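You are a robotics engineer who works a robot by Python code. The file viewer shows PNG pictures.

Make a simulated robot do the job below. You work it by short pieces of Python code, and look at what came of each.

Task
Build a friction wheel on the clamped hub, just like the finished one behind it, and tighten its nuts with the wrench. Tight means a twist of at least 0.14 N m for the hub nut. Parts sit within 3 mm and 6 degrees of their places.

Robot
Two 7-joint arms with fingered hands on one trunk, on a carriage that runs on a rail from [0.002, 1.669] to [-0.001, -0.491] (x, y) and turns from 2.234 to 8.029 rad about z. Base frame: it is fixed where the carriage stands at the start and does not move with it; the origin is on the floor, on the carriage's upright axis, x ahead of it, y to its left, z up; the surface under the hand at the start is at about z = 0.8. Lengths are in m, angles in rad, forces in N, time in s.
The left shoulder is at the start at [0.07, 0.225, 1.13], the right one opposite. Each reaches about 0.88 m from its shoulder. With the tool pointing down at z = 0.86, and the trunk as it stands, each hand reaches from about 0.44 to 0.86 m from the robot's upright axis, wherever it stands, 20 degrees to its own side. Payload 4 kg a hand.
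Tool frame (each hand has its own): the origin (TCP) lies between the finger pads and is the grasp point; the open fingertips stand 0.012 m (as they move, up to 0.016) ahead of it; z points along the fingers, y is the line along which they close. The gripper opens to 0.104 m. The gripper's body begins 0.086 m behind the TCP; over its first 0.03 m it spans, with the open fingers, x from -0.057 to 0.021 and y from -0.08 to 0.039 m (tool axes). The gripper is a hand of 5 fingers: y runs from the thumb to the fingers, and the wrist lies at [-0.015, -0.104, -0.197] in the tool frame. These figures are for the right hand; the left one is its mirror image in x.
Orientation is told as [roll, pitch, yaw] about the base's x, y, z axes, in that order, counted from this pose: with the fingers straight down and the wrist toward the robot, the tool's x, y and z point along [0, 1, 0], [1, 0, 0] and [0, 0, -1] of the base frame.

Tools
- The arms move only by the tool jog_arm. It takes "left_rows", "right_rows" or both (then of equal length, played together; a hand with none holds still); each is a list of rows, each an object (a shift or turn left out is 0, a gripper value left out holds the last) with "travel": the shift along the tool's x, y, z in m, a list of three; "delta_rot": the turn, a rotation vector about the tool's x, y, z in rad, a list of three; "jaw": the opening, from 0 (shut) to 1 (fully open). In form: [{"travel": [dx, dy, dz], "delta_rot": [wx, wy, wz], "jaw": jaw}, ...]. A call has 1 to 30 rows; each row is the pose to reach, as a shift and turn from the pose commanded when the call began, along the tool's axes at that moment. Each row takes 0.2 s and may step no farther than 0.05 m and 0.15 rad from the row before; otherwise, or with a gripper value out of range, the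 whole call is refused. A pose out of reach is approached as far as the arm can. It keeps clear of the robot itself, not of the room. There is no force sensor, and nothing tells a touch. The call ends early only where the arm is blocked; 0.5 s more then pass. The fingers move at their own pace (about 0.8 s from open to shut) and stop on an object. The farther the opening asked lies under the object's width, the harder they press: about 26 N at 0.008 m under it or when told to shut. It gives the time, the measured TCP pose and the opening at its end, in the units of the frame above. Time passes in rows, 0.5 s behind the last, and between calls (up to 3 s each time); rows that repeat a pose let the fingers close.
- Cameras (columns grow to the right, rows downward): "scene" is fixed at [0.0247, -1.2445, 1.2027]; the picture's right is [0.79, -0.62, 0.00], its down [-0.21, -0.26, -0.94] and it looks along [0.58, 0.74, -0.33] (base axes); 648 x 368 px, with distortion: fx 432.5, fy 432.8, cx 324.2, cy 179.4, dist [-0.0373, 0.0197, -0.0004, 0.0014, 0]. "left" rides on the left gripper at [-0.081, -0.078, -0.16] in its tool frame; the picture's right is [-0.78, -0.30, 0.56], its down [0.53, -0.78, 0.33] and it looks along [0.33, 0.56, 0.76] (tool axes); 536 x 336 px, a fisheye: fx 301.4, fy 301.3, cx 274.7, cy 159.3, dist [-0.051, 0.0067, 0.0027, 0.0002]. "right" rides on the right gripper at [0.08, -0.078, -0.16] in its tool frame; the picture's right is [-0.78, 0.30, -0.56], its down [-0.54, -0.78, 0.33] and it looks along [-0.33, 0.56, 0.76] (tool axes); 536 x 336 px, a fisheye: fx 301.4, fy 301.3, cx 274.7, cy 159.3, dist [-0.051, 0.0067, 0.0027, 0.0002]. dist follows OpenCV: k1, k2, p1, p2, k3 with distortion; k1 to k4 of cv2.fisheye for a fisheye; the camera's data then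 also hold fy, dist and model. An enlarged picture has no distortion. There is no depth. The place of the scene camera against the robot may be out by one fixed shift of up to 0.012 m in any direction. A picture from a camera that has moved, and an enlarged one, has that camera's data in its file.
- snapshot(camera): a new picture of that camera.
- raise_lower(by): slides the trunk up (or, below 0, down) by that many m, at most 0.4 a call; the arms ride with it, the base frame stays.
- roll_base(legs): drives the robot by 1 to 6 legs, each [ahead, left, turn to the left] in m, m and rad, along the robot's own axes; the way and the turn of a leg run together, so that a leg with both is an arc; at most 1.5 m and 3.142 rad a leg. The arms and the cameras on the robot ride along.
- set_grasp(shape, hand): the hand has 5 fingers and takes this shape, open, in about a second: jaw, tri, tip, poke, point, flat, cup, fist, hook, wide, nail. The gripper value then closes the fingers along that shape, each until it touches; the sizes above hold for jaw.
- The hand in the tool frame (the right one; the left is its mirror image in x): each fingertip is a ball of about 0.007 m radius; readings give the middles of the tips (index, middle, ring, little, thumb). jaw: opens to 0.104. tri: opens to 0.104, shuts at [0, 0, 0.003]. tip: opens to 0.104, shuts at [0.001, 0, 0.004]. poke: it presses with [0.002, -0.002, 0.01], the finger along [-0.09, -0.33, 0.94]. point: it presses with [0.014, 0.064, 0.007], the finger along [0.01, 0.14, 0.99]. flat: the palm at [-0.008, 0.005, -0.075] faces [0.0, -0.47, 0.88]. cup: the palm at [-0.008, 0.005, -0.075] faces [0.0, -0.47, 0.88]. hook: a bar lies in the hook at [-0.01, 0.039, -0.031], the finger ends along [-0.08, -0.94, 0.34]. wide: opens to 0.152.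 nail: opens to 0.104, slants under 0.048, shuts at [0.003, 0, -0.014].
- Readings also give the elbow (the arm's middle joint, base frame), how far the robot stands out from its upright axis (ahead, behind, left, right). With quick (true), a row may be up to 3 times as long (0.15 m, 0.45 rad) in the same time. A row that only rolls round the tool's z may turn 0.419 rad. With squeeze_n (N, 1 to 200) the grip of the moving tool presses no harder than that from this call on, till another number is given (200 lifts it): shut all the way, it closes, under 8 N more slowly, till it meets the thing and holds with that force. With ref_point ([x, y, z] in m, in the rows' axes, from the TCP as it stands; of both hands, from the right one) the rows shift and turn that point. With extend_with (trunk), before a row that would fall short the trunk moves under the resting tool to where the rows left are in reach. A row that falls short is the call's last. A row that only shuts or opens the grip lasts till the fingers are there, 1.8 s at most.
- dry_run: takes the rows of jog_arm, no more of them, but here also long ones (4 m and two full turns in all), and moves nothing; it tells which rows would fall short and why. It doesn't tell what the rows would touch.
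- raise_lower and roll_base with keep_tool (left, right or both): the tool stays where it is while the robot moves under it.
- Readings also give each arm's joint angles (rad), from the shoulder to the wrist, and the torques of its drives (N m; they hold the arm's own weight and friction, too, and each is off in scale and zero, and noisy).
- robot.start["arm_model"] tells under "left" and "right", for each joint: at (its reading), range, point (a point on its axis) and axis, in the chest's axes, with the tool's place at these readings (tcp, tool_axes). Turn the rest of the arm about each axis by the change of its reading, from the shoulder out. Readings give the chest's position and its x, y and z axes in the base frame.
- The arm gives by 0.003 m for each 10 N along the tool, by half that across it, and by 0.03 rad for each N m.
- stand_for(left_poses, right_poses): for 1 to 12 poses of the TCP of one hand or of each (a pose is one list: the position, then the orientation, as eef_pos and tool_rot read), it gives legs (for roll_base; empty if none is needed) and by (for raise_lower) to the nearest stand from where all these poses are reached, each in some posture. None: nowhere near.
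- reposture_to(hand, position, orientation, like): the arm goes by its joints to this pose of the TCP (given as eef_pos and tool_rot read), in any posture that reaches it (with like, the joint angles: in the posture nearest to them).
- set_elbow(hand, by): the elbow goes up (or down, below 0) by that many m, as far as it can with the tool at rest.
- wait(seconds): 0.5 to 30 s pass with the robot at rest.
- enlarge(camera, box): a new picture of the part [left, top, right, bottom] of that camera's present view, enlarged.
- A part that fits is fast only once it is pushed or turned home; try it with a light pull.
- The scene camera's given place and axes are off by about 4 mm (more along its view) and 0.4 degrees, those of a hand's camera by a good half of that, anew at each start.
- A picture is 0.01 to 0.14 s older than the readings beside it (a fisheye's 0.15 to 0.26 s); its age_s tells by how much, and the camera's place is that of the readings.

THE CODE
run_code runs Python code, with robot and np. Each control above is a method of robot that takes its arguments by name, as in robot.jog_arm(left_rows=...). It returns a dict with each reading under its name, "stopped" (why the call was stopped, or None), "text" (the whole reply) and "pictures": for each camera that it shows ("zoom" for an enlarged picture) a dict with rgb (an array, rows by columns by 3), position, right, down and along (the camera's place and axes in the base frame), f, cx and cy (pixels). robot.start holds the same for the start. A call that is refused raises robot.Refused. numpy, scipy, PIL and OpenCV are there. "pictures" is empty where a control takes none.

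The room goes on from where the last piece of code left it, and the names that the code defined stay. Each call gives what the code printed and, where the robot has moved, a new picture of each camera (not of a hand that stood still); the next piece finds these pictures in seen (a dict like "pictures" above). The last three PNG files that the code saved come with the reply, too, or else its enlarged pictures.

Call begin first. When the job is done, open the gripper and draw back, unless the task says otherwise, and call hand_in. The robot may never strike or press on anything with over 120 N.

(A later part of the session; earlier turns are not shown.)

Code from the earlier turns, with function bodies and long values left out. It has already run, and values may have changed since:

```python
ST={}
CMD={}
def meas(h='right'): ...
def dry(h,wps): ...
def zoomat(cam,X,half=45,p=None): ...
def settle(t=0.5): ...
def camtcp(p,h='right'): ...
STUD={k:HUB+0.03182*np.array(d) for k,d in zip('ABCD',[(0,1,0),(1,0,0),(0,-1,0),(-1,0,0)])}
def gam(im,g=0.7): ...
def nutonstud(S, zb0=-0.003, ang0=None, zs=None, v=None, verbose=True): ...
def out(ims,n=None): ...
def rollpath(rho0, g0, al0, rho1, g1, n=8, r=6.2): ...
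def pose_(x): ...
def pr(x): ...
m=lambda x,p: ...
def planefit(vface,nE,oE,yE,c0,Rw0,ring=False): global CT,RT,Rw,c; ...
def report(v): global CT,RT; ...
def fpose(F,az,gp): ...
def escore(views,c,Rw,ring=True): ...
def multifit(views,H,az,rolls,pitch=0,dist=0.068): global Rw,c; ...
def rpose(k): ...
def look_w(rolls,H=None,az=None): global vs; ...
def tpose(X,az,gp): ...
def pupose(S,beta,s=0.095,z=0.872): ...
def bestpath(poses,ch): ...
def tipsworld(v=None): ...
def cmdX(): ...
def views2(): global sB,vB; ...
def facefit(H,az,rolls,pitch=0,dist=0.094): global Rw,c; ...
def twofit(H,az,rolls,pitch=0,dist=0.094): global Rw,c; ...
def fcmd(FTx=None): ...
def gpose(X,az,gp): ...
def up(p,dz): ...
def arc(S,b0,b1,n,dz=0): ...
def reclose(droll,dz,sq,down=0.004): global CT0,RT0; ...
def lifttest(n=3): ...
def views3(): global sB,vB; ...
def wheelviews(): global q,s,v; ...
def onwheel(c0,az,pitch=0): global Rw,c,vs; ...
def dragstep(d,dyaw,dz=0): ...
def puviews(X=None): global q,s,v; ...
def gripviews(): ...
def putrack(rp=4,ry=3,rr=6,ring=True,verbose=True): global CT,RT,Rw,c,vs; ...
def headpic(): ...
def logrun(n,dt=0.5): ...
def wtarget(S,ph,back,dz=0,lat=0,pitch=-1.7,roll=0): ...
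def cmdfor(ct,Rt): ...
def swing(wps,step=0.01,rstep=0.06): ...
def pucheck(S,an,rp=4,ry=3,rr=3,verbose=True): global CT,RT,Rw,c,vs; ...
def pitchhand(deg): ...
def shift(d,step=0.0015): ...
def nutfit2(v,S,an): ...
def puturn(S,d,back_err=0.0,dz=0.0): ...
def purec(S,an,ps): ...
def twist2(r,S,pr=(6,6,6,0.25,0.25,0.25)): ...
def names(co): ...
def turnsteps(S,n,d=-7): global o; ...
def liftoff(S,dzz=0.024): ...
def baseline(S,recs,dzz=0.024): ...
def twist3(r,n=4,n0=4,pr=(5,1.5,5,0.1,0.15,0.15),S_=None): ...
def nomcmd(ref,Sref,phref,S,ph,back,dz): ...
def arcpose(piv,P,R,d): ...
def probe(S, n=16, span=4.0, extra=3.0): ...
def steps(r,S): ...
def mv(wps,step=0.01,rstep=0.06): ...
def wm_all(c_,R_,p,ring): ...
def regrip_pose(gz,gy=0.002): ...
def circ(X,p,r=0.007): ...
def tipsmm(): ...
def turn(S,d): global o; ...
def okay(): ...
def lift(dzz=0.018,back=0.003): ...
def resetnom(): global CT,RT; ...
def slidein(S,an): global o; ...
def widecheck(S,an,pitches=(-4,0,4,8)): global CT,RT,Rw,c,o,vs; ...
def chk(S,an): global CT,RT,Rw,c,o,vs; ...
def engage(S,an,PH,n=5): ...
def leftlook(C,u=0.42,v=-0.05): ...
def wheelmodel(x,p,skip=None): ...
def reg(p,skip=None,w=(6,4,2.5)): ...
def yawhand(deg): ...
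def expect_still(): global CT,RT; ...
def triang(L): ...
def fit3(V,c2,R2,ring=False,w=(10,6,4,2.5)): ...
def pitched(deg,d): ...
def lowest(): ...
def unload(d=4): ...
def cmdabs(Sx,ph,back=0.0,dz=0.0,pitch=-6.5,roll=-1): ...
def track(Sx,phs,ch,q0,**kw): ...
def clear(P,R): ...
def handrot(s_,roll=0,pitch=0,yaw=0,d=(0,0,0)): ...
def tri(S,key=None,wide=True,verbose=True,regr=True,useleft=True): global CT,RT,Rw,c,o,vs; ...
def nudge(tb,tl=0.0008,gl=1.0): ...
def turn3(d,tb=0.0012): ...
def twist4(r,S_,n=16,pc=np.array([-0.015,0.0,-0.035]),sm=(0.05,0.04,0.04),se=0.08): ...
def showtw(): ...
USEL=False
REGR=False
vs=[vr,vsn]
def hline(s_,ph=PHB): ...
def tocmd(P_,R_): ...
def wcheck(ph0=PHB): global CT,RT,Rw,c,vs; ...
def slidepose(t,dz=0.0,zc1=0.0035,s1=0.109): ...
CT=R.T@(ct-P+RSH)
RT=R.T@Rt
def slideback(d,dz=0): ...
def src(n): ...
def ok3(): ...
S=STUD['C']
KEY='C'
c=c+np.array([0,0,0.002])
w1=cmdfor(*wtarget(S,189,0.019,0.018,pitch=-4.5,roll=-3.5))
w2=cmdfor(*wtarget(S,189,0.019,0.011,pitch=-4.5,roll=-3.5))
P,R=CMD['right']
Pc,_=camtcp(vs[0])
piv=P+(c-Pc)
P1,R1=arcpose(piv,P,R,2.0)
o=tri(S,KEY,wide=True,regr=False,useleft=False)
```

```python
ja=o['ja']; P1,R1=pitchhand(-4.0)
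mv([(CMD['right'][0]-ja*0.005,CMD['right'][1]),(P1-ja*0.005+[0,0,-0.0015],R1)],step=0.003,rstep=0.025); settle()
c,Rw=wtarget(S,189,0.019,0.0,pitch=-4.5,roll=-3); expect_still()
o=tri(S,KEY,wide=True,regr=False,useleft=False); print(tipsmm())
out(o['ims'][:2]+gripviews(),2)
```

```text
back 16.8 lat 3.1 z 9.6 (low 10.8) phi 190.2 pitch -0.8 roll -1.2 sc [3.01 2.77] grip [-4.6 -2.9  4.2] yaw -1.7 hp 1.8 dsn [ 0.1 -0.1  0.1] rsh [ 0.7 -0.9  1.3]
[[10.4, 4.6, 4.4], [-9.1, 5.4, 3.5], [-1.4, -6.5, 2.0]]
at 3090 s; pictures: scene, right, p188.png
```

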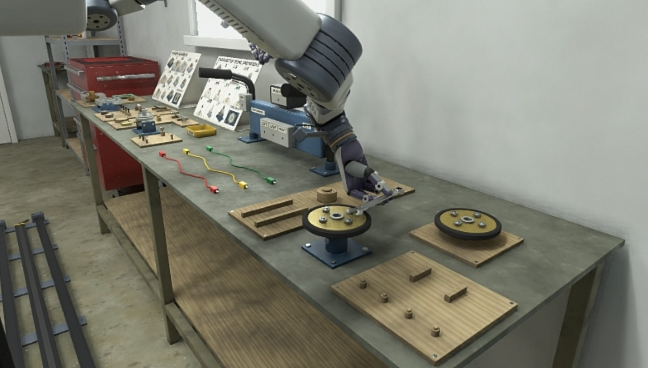

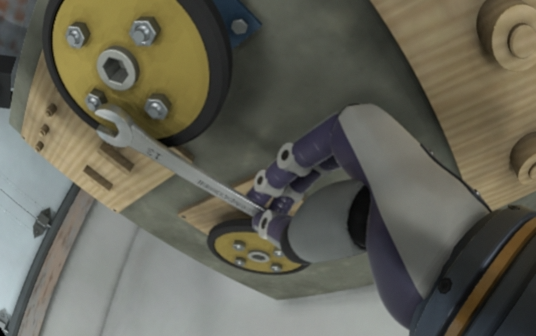

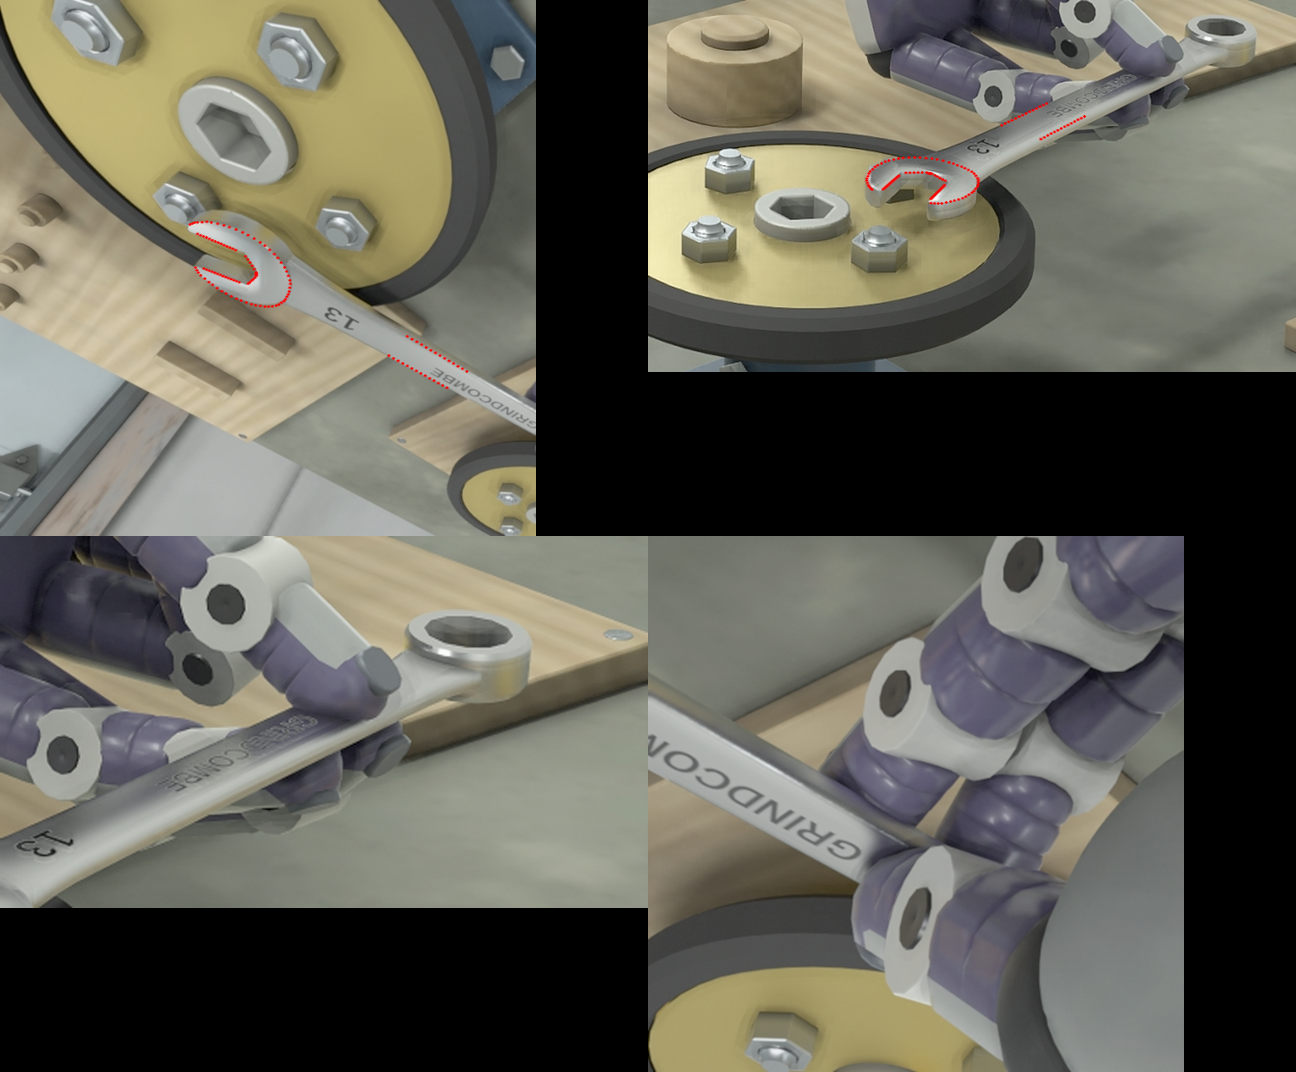

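```python
P1,R1=pitchhand(-4.0)
mv([(P1-o['ja']*0.0015-o['jl']*o['lat']*0.8+[0,0,-0.002],R1)],step=0.003,rstep=0.025); settle()
c,Rw=wtarget(S,190,0.018,0.0,pitch=-4.5,roll=-2); expect_still()
o=tri(S,KEY,wide=True,regr=False,useleft=False); print(tipsmm())
out(o['ims'][:2]+gripviews(),2)
```

```text
back 18.2 lat 1.6 z -0.8 (low -0.1) phi 190.6 pitch -4.8 roll -1.6 sc [3.06 2.85] grip [-4.8 -3.1  3.9] yaw -1.3 hp 2.0 dsn [ 0.1 -0.1  0.1] rsh [-0.  -0.7  1.2]
[[10.4, 4.6, 4.4], [-9.1, 5.4, 3.5], [-1.4, -6.5, 2.0]]
at 3091 s; pictures: scene, right, p189.png
```

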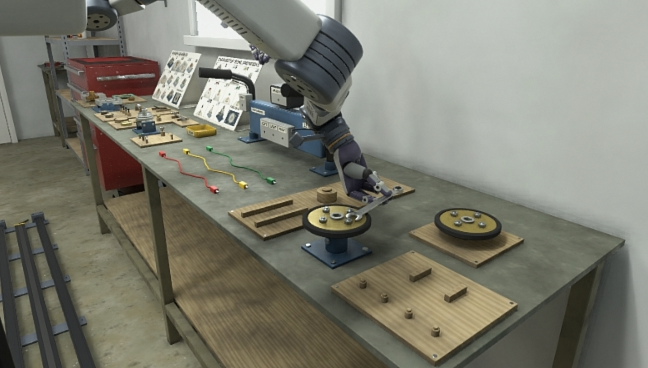

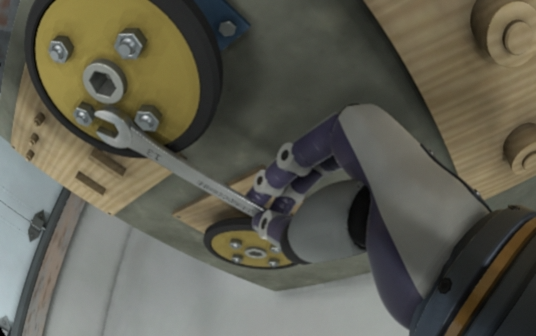

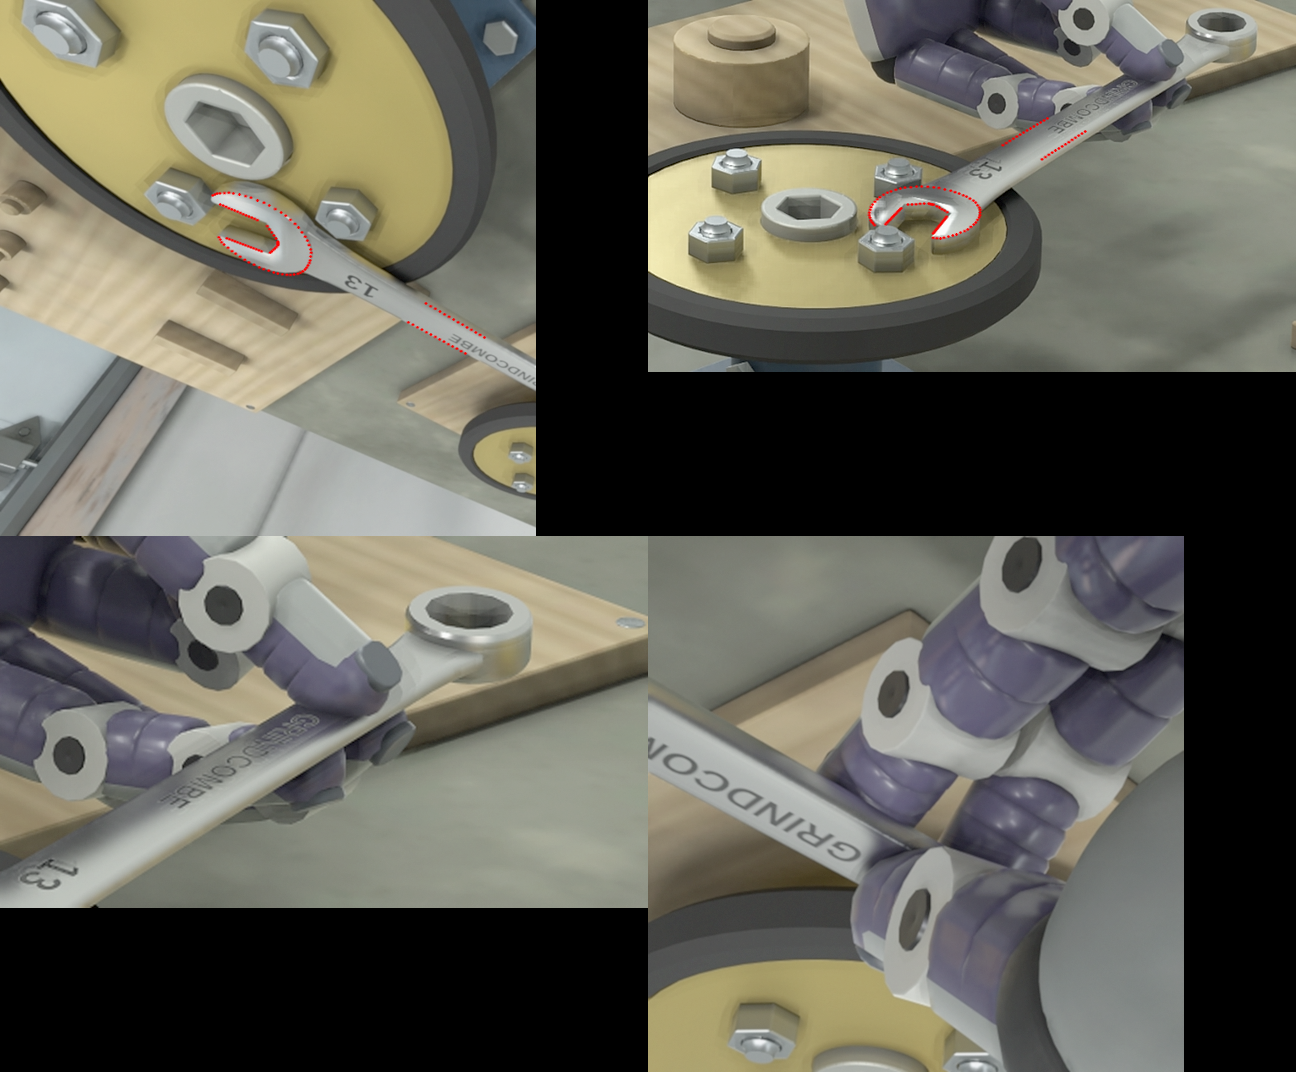

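```python
REGR=False; USEL=False
o=nudge(0.0135,tl=0.0003); print(tipsmm()); ims=o['ims'][:2]
if o['sc']>8 and abs(o['lat'])<0.0012 and o['low']<0.002:
    o=nudge(0.007,tl=0.0003); print(tipsmm())
    if o['sc']>8 and abs(o['lat'])<0.0012 and o['low']<0.002 and o['back']<0.009:
        o=nudge(0.0008,tl=0.0003); print(tipsmm())
out(ims+o['ims'][:2],2)
```

```text
back 13.7 lat -1.1 z -0.3 (low 0.2) phi 190.2 pitch -5.3 roll -2.6 sc [3.07 2.81] grip [-4.7 -3.   5. ] yaw -1.7 hp 1.4 dsn [-0.  -0.1 -0.1] rsh [ 1.5 -1.   1.9]
[[8.9, 5.8, 3.9], [-9.1, 5.4, 3.5], [-1.5, -5.5, 2.5]]
back 7.5 lat 0.1 z -0.4 (low 0.1) phi 189.8 pitch -5.4 roll -1.9 sc [3.07 2.78] grip [-5.  -3.2  4.4] yaw -1.9 hp 1.3 dsn [ 0.1 -0.1  0. ] rsh [ 1.2 -1.2  1.4]
[[8.2, 4.6, 3.8], [-9.1, 5.4, 3.5], [-1.5, -5.5, 2.5]]
back -0.4 lat 0.4 z 0.1 (low 0.5) phi 189.8 pitch -5.6 roll -2.5 sc [2.99 2.8 ] grip [-4.9 -3.1  5.5] yaw -1.8 hp 1.0 dsn [ 0.1 -0.1 -0. ] rsh [1.2 0.1 1.8]
[[8.2, 4.6, 3.8], [-9.1, 5.4, 3.5], [-1.5, -5.5, 2.5]]
at 3097 s; pictures: scene, right, p190.png
```

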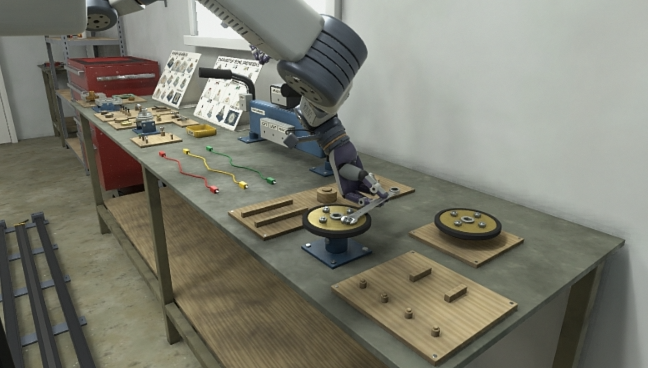

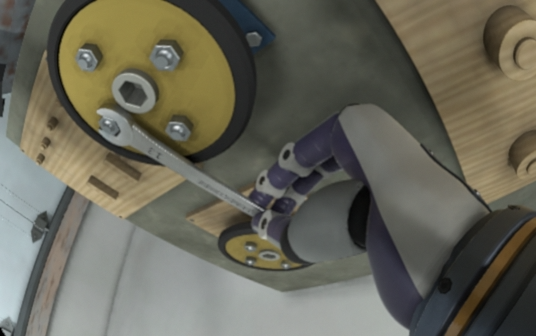

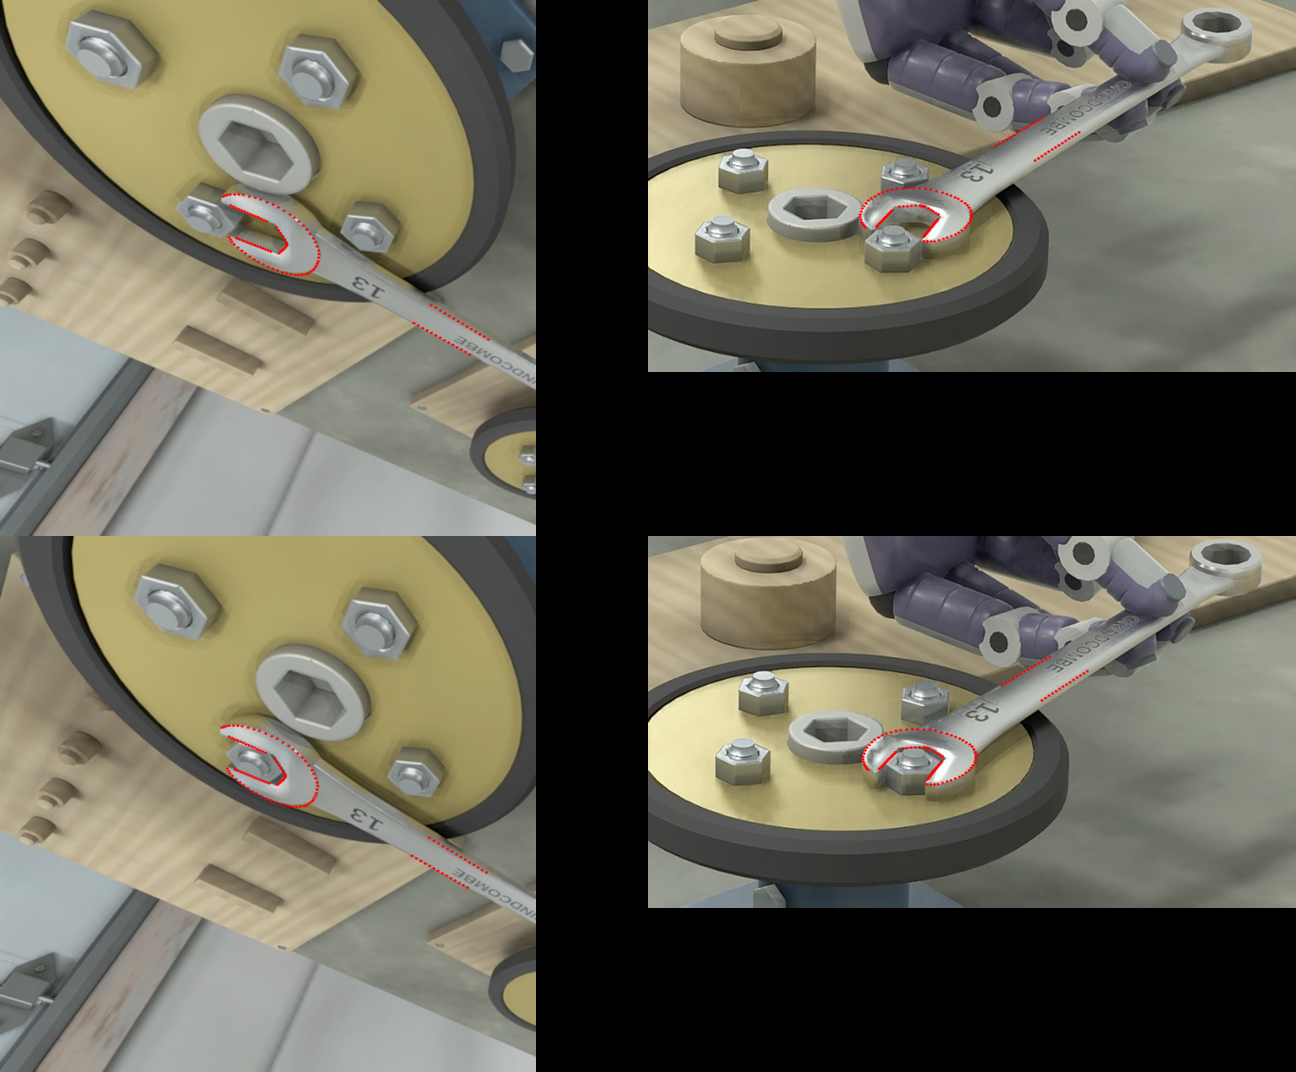

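```python
P,R=CMD['right']; Pc,_=camtcp(vs[0]); piv=P+(S-Pc); Pm,Rm=meas()
for d in (0,-20,-40,-50,-55,-60):
    P_,R_=arcpose(S,Pc,Rm,d); print(d,clear(P_,R_))
print(dry('right',[arcpose(piv,P,R,d) for d in (-10,-20,-30,-40,-50,-55,-60)])[:330])
for k in range(4):
    ok=turn3(-7); print(ok,tipsmm())
    if not ok: break
out(o['ims'][:2]+gripviews(),2)
```

```text
0 {'wheel': np.float64(28.0), 'ped': np.float64(54.0), 'model': np.float64(112.0), 'low': np.float64(0.854)}
-20 {'wheel': np.float64(39.0), 'ped': np.float64(77.0), 'model': np.float64(55.0), 'low': np.float64(0.854)}
-40 {'wheel': np.float64(50.0), 'ped': np.float64(120.0), 'model': np.float64(19.0), 'low': np.float64(0.854)}
-50 {'wheel': np.float64(54.0), 'ped': np.float64(146.0), 'model': np.float64(14.0), 'low': np.float64(0.854)}
-55 {'wheel': np.float64(56.0), 'ped': np.float64(160.0), 'model': np.float64(14.0), 'low': np.float64(0.854)}
-60 {'wheel': np.float64(58.0), 'ped': np.float64(173.0), 'model': np.float64(14.0), 'low': np.float64(0.854)}
every row is in reach
right fingertips at the last pose, as now bent (base frame): [[0.561, -0.802, 0.877], [0.572, -0.814, 0.879], [0.63, -0.78, 0.905], [0.642, -0.785, 0.907], [0.565, -0.807, 0.889]]
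back 0.6 lat -0.0 z -0.5 (low -0.1) phi 183.6 pitch -5.5 roll -2.5 sc [2.93 2.79] grip [-5.1 -3.6  3.5] yaw -1.1 hp 1.6 dsn [ 0.1 -0.1 -0. ] rsh [ 1.1 -0.8  1.7]
True [[8.2, 4.6, 3.8], [-9.1, 5.4, 3.5], [-1.5, -5.5, 2.5]]
back -0.2 lat 0.6 z -0.2 (low 0.2) phi 179.1 pitch -7.0 roll -1.9 sc [2.85 3.  ] grip [-5.2 -4.9 -1.9] yaw 1.7 hp 0.8 dsn [ 0.  -0.1 -0. ] rsh [ 1.4 -1.2  1.6]
True [[8.2, 4.6, 3.8], [-9.1, 5.4, 3.5], [-1.5, -5.5, 2.5]]
back 1.6 lat -0.4 z -0.8 (low -0.3) phi 170.3 pitch -5.6 roll -2.1 sc [2.75 3.  ] grip [-4.7 -2.8  2.7] yaw -0.7 hp 1.6 dsn [ 0.1 -0.1  0. ] rsh [ 1.1 -0.4  1.6]
True [[9.5, 5.9, 5.0], [-7.6, 4.7, 3.9], [0.2, -5.6, 1.6]]
back -0.2 lat 0.5 z 0.0 (low 0.1) phi 163.5 pitch -5.6 roll -4.2 sc [2.75 2.99] grip [-4.6 -1.7  3.7] yaw -0.3 hp 1.7 dsn [ 0.1 -0.1 -0.1] rsh [ 1.  -0.9  2. ]
True [[9.5, 5.9, 5.0], [-7.6, 4.7, 3.9], [0.2, -5.6, 1.6]]
at 3105 s; pictures: scene, right, p191.png
```

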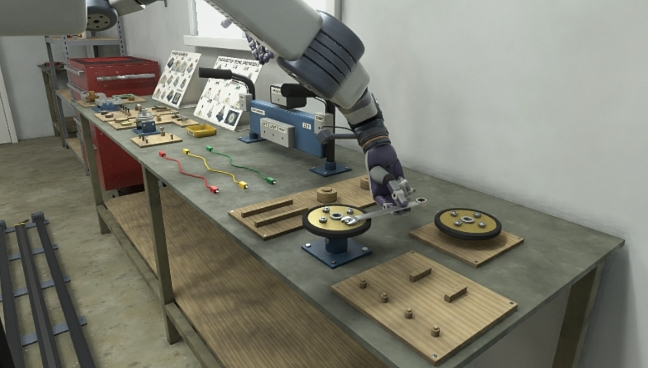

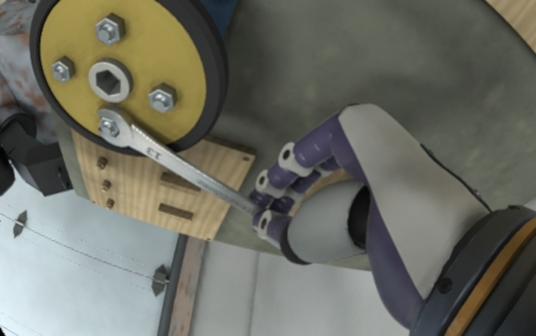

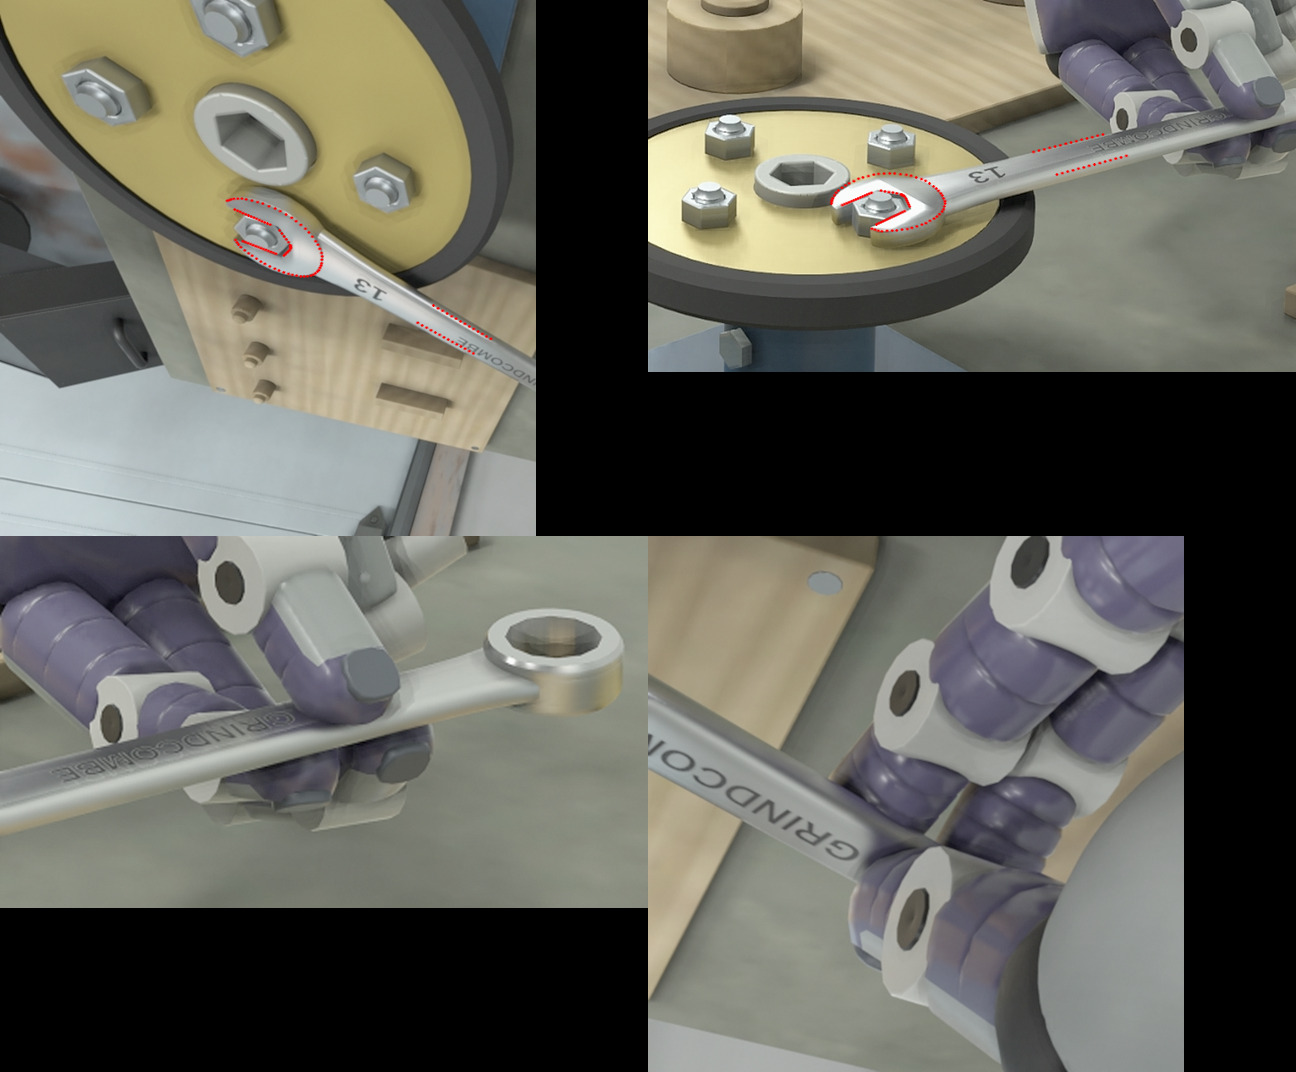

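```python
for k in range(3):
    ok=turn3(-7); print(ok,tipsmm())
    if not ok: break
print(ST['right_joint angles'])
out(o['ims'][:2]+gripviews()+[gam(zoomat('scene',np.array([0.68,-0.78,0.86]),60)['rgb'])],3)
```

```text
back -0.2 lat 0.9 z 0.0 (low 0.4) phi 157.1 pitch -5.4 roll -3.1 sc [2.89 2.85] grip [-4.2 -2.1  3. ] yaw 0.0 hp 1.9 dsn [ 0.1 -0.1 -0. ] rsh [ 0.9 -0.8  1.8]
True [[9.5, 5.9, 5.0], [-7.6, 4.7, 3.9], [0.2, -5.6, 1.6]]
back 0.2 lat 0.9 z -0.6 (low -0.4) phi 151.0 pitch -6.3 roll 0.6 sc [2.96 3.02] grip [-4.5 -3.5  1.6] yaw 1.1 hp 1.5 dsn [ 0.1 -0.1 -0. ] rsh [ 0.9 -0.8  1.6]
True [[8.0, 5.5, 3.6], [-8.8, 5.2, 3.5], [0.2, -5.6, 1.6]]
back 0.4 lat 1.0 z -0.3 (low 0.3) phi 143.0 pitch -5.8 roll -1.3 sc [2.91 3.07] grip [-4.4 -2.9  2.5] yaw 0.3 hp 1.5 dsn [ 0.1 -0.1  0. ] rsh [ 1.1 -0.9  1.5]
True [[8.0, 5.5, 3.6], [-8.8, 5.2, 3.5], [0.2, -5.6, 1.6]]
[0.801, 0.545, -0.977, 0.637, 0.632, -1.735, -0.426]
at 3110 s; pictures: scene, right, p192.png
```

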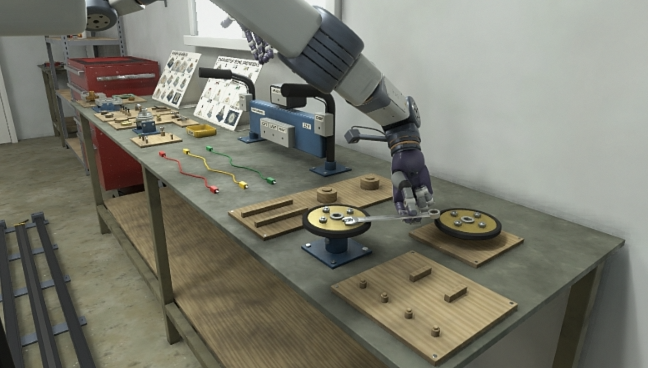

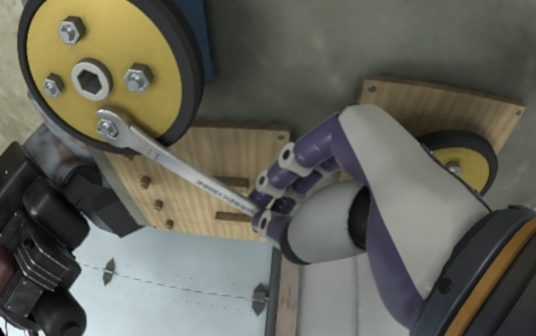

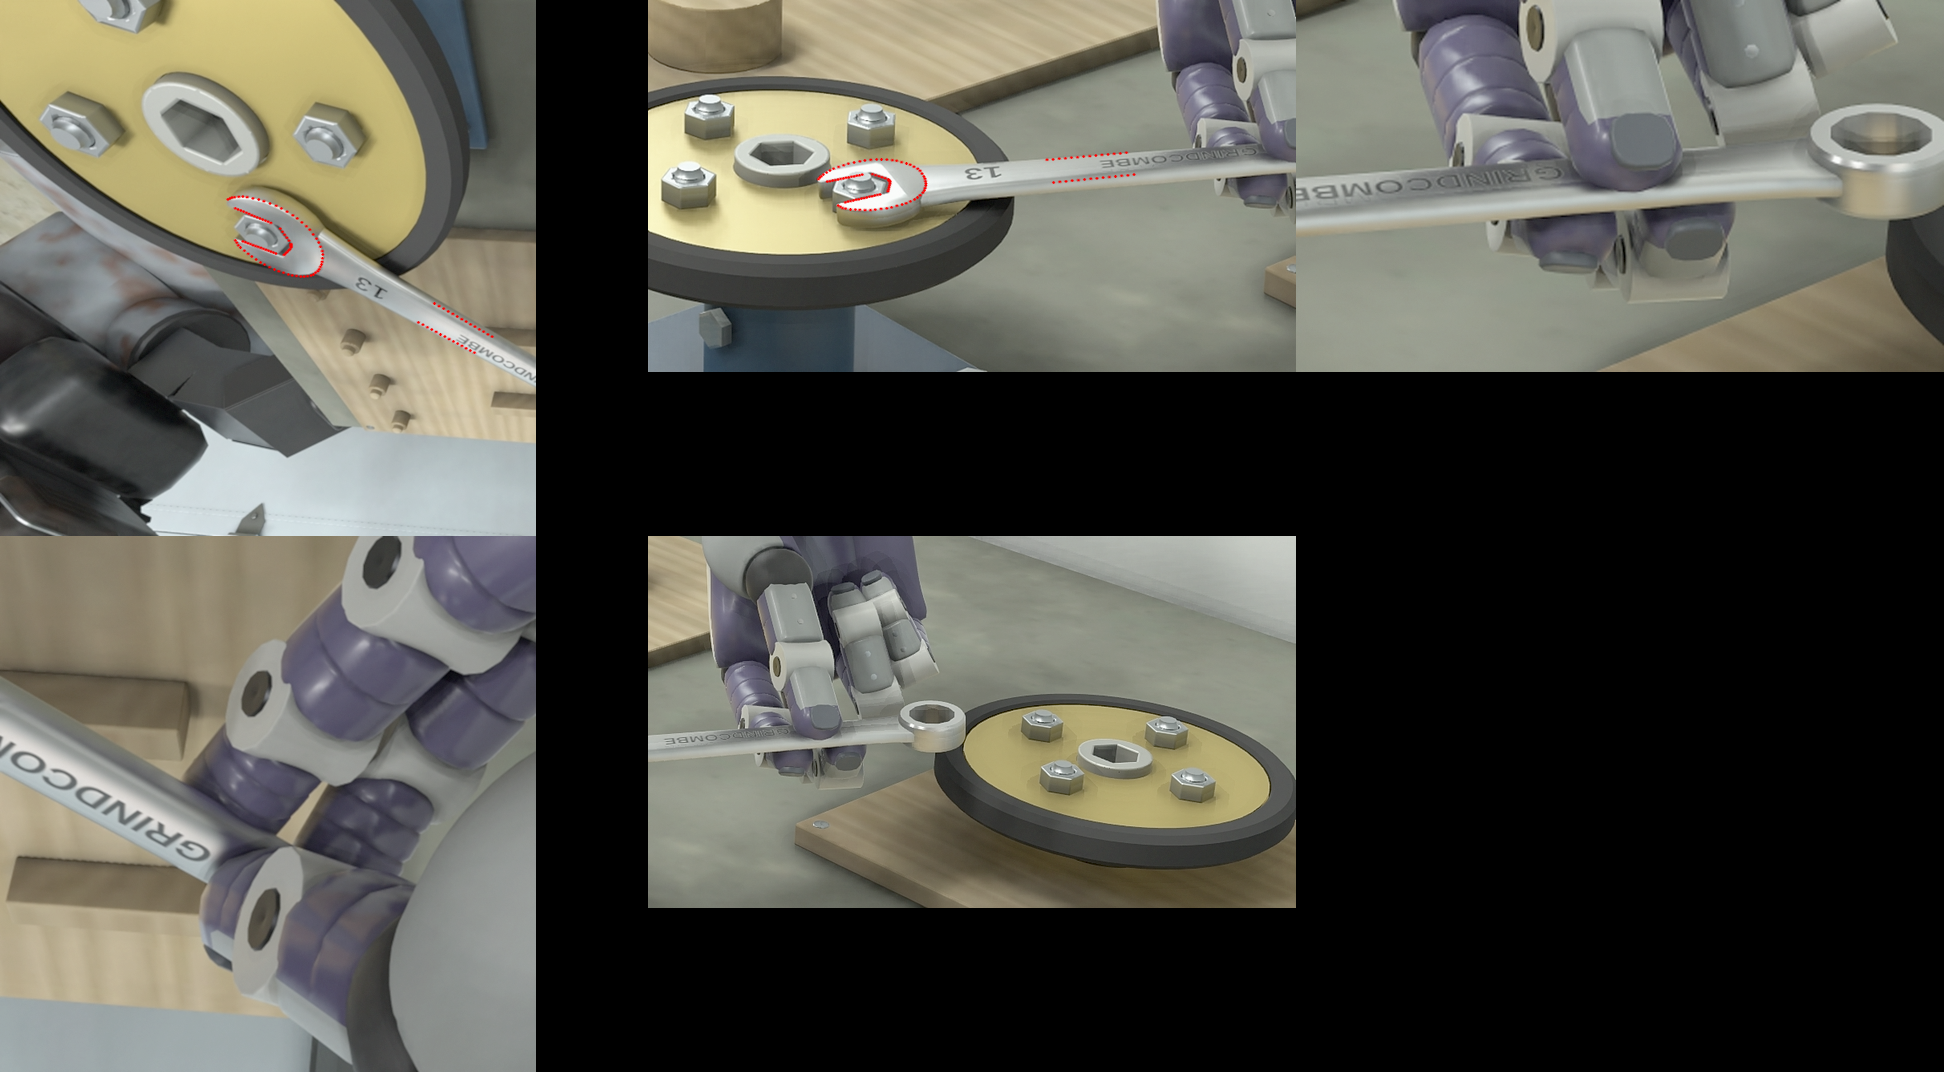

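```python
P,R=CMD['right']; Pc,_=camtcp(vs[0]); piv=P+(S-Pc); Pm,Rm=meas()
print(clear(*arcpose(S,Pc,Rm,-18)))
tx=dry('right',[arcpose(piv,P,R,d) for d in (-6,-12,-18,-21)]); print(tx[:200])
if tx.startswith('every'):
    for k in range(3):
        ok=turn3(-6); print(ok,tipsmm())
        if not ok: break
print(ST['right_joint angles'])
out(o['ims'][:2]+gripviews()+[gam(zoomat('scene',np.array([0.68,-0.78,0.86]),60)['rgb'])],3)
```

```text
{'wheel': np.float64(62.0), 'ped': np.float64(193.0), 'model': np.float64(14.0), 'low': np.float64(0.853)}
every row is in reach
right fingertips at the last pose, as now bent (base frame): [[0.548, -0.814, 0.877], [0.557, -0.828, 0.879], [0.62, -0.805, 0.905], [0.63, -0.812, 0.907], [0.551, -0.82, 0.889]]
back 0.4 lat 1.7 z -0.1 (low 0.3) phi 137.7 pitch -6.1 roll -0.7 sc [2.78 3.08] grip [-4.  -2.6  3.1] yaw 1.1 hp 1.3 dsn [ 0.1 -0.1  0. ] rsh [ 0.7 -0.3  1.6]
False [[9.4, 5.9, 4.7], [-8.8, 5.2, 3.5], [0.2, -5.6, 1.6]]
[0.812, 0.541, -0.946, 0.56, 0.653, -1.735, -0.401]
at 3112 s; pictures: scene, right, p193.png
```

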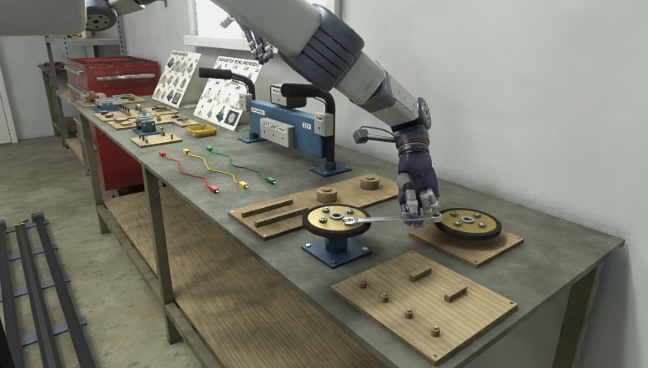

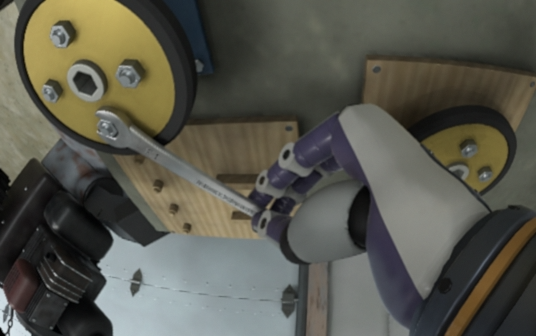

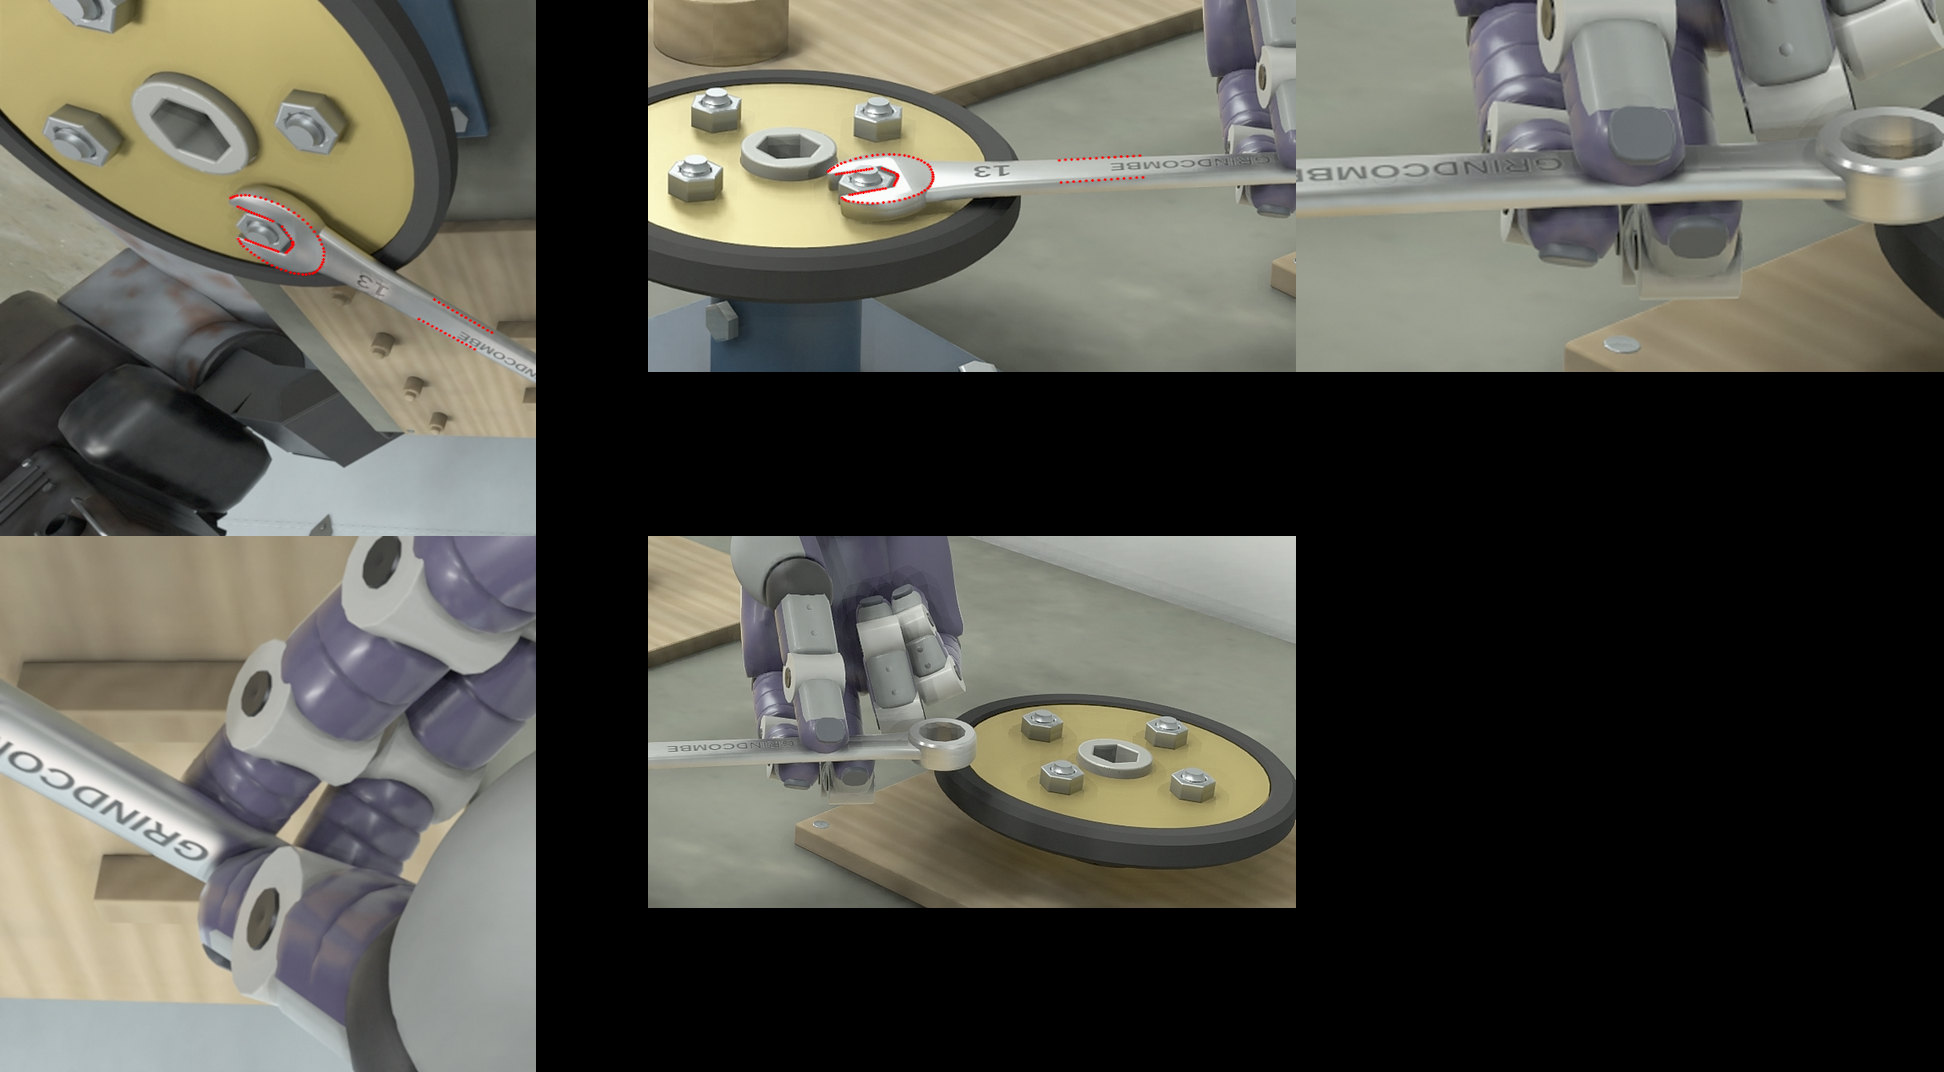

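```python
def ok3(): return o['back']<0.0035 and o['z']<0.003 and abs(o['lat'])<0.003 and o['sc']>7.6 and abs(o['roll'])<9 and -0.003<o['grip'][2]<0.0072 and abs(o['yaw'])<7
for k in range(2):
    ok=turn3(-6); print(ok,tipsmm())
    if not ok: break
print(ST['right_joint angles'])
out(o['ims'][:2]+gripviews(),2)
```

```text
back 0.7 lat 1.5 z -0.1 (low 0.4) phi 131.5 pitch -5.7 roll -1.2 sc [2.9  3.11] grip [-4.3 -2.   2.4] yaw 1.0 hp 1.8 dsn [ 0.1 -0.1  0. ] rsh [ 0.9 -0.7  1.5]
True [[8.1, 4.7, 4.1], [-8.8, 5.2, 3.5], [0.2, -5.6, 1.6]]
back 0.9 lat 2.4 z 0.2 (low 0.7) phi 125.7 pitch -5.9 roll -1.1 sc [2.85 3.12] grip [-4.4 -2.   3. ] yaw 0.8 hp 1.7 dsn [ 0.1 -0.1  0. ] rsh [1.1 0.2 1.6]
True [[8.1, 4.7, 4.1], [-8.8, 5.2, 3.5], [-0.7, -6.4, 2.2]]
[0.813, 0.562, -0.876, 0.466, 0.7, -1.749, -0.33]
at 3115 s; pictures: scene, right, p194.png
```

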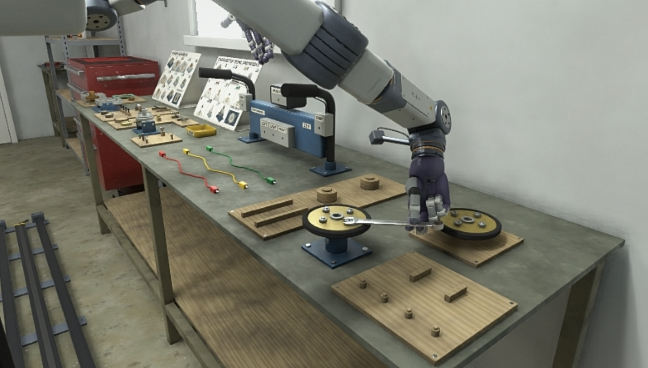

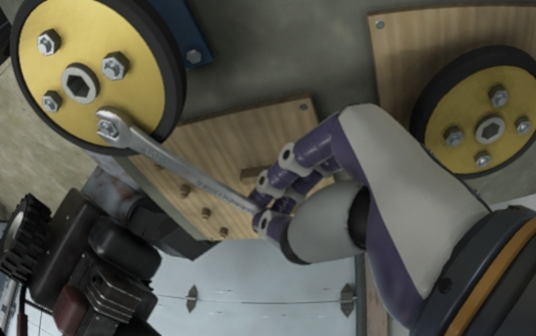

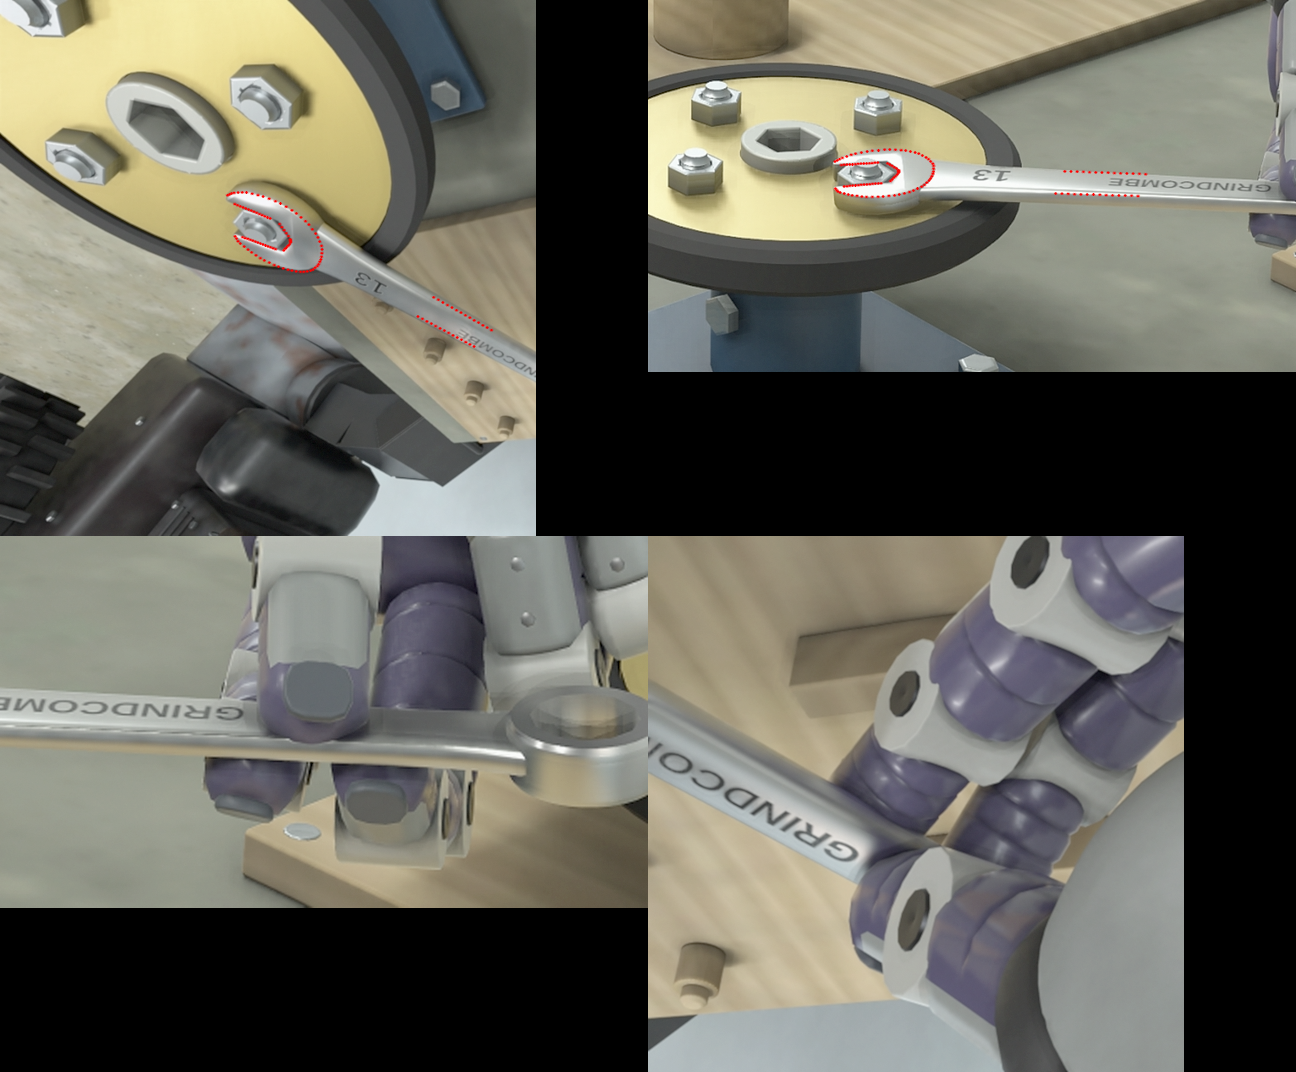

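```python
unload(6); settle(); o=tri(S,KEY,wide=False,regr=REGR,useleft=USEL); print(tipsmm())
P,R=CMD['right']; Pc,_=camtcp(vs[0]); piv=P+(S-Pc); PH0=o['ph']; HOME=(piv.copy(),P.copy(),R.copy(),PH0); CTH,RTH=CT.copy(),RT.copy()
mv([(P+[0,0,0.010],R)],step=0.003); mv([(P+[0,0,0.028],R)],step=0.006)
o=tri(S,KEY,wide=True,regr=REGR,useleft=USEL); print(tipsmm())
z_,a_,im=nutonstud(S)
out(o['ims'][:2]+gripviews()+[im],3)
```

```text
back 3.8 lat 1.6 z -0.1 (low 0.5) phi 131.5 pitch -5.4 roll -1.7 sc [2.87 3.12] grip [-5.1 -2.2  1.8] yaw 0.5 hp 2.4 dsn [ 0.1 -0.1  0. ] rsh [ 0.9 -1.   1.4]
[[8.1, 4.7, 4.1], [-8.8, 5.2, 3.5], [-0.7, -6.4, 2.2]]
back 5.4 lat -6.0 z 10.3 (low 8.8) phi 123.1 pitch -12.5 roll -9.5 sc [2.84 2.35] grip [-4.9 -1.6 12.1] yaw -6.1 hp -6.2 dsn [-0.   0.   0.1] rsh [ 1.5 -1.7  1.3]
[[7.8, 5.7, 4.5], [-6.6, 3.5, 1.9], [0.7, -6.0, 2.3]]
nut bottom -8.98 mm, angle 54.0, lateral 0.02, score 2.02
at 3119 s; pictures: scene, right, p195.png
```

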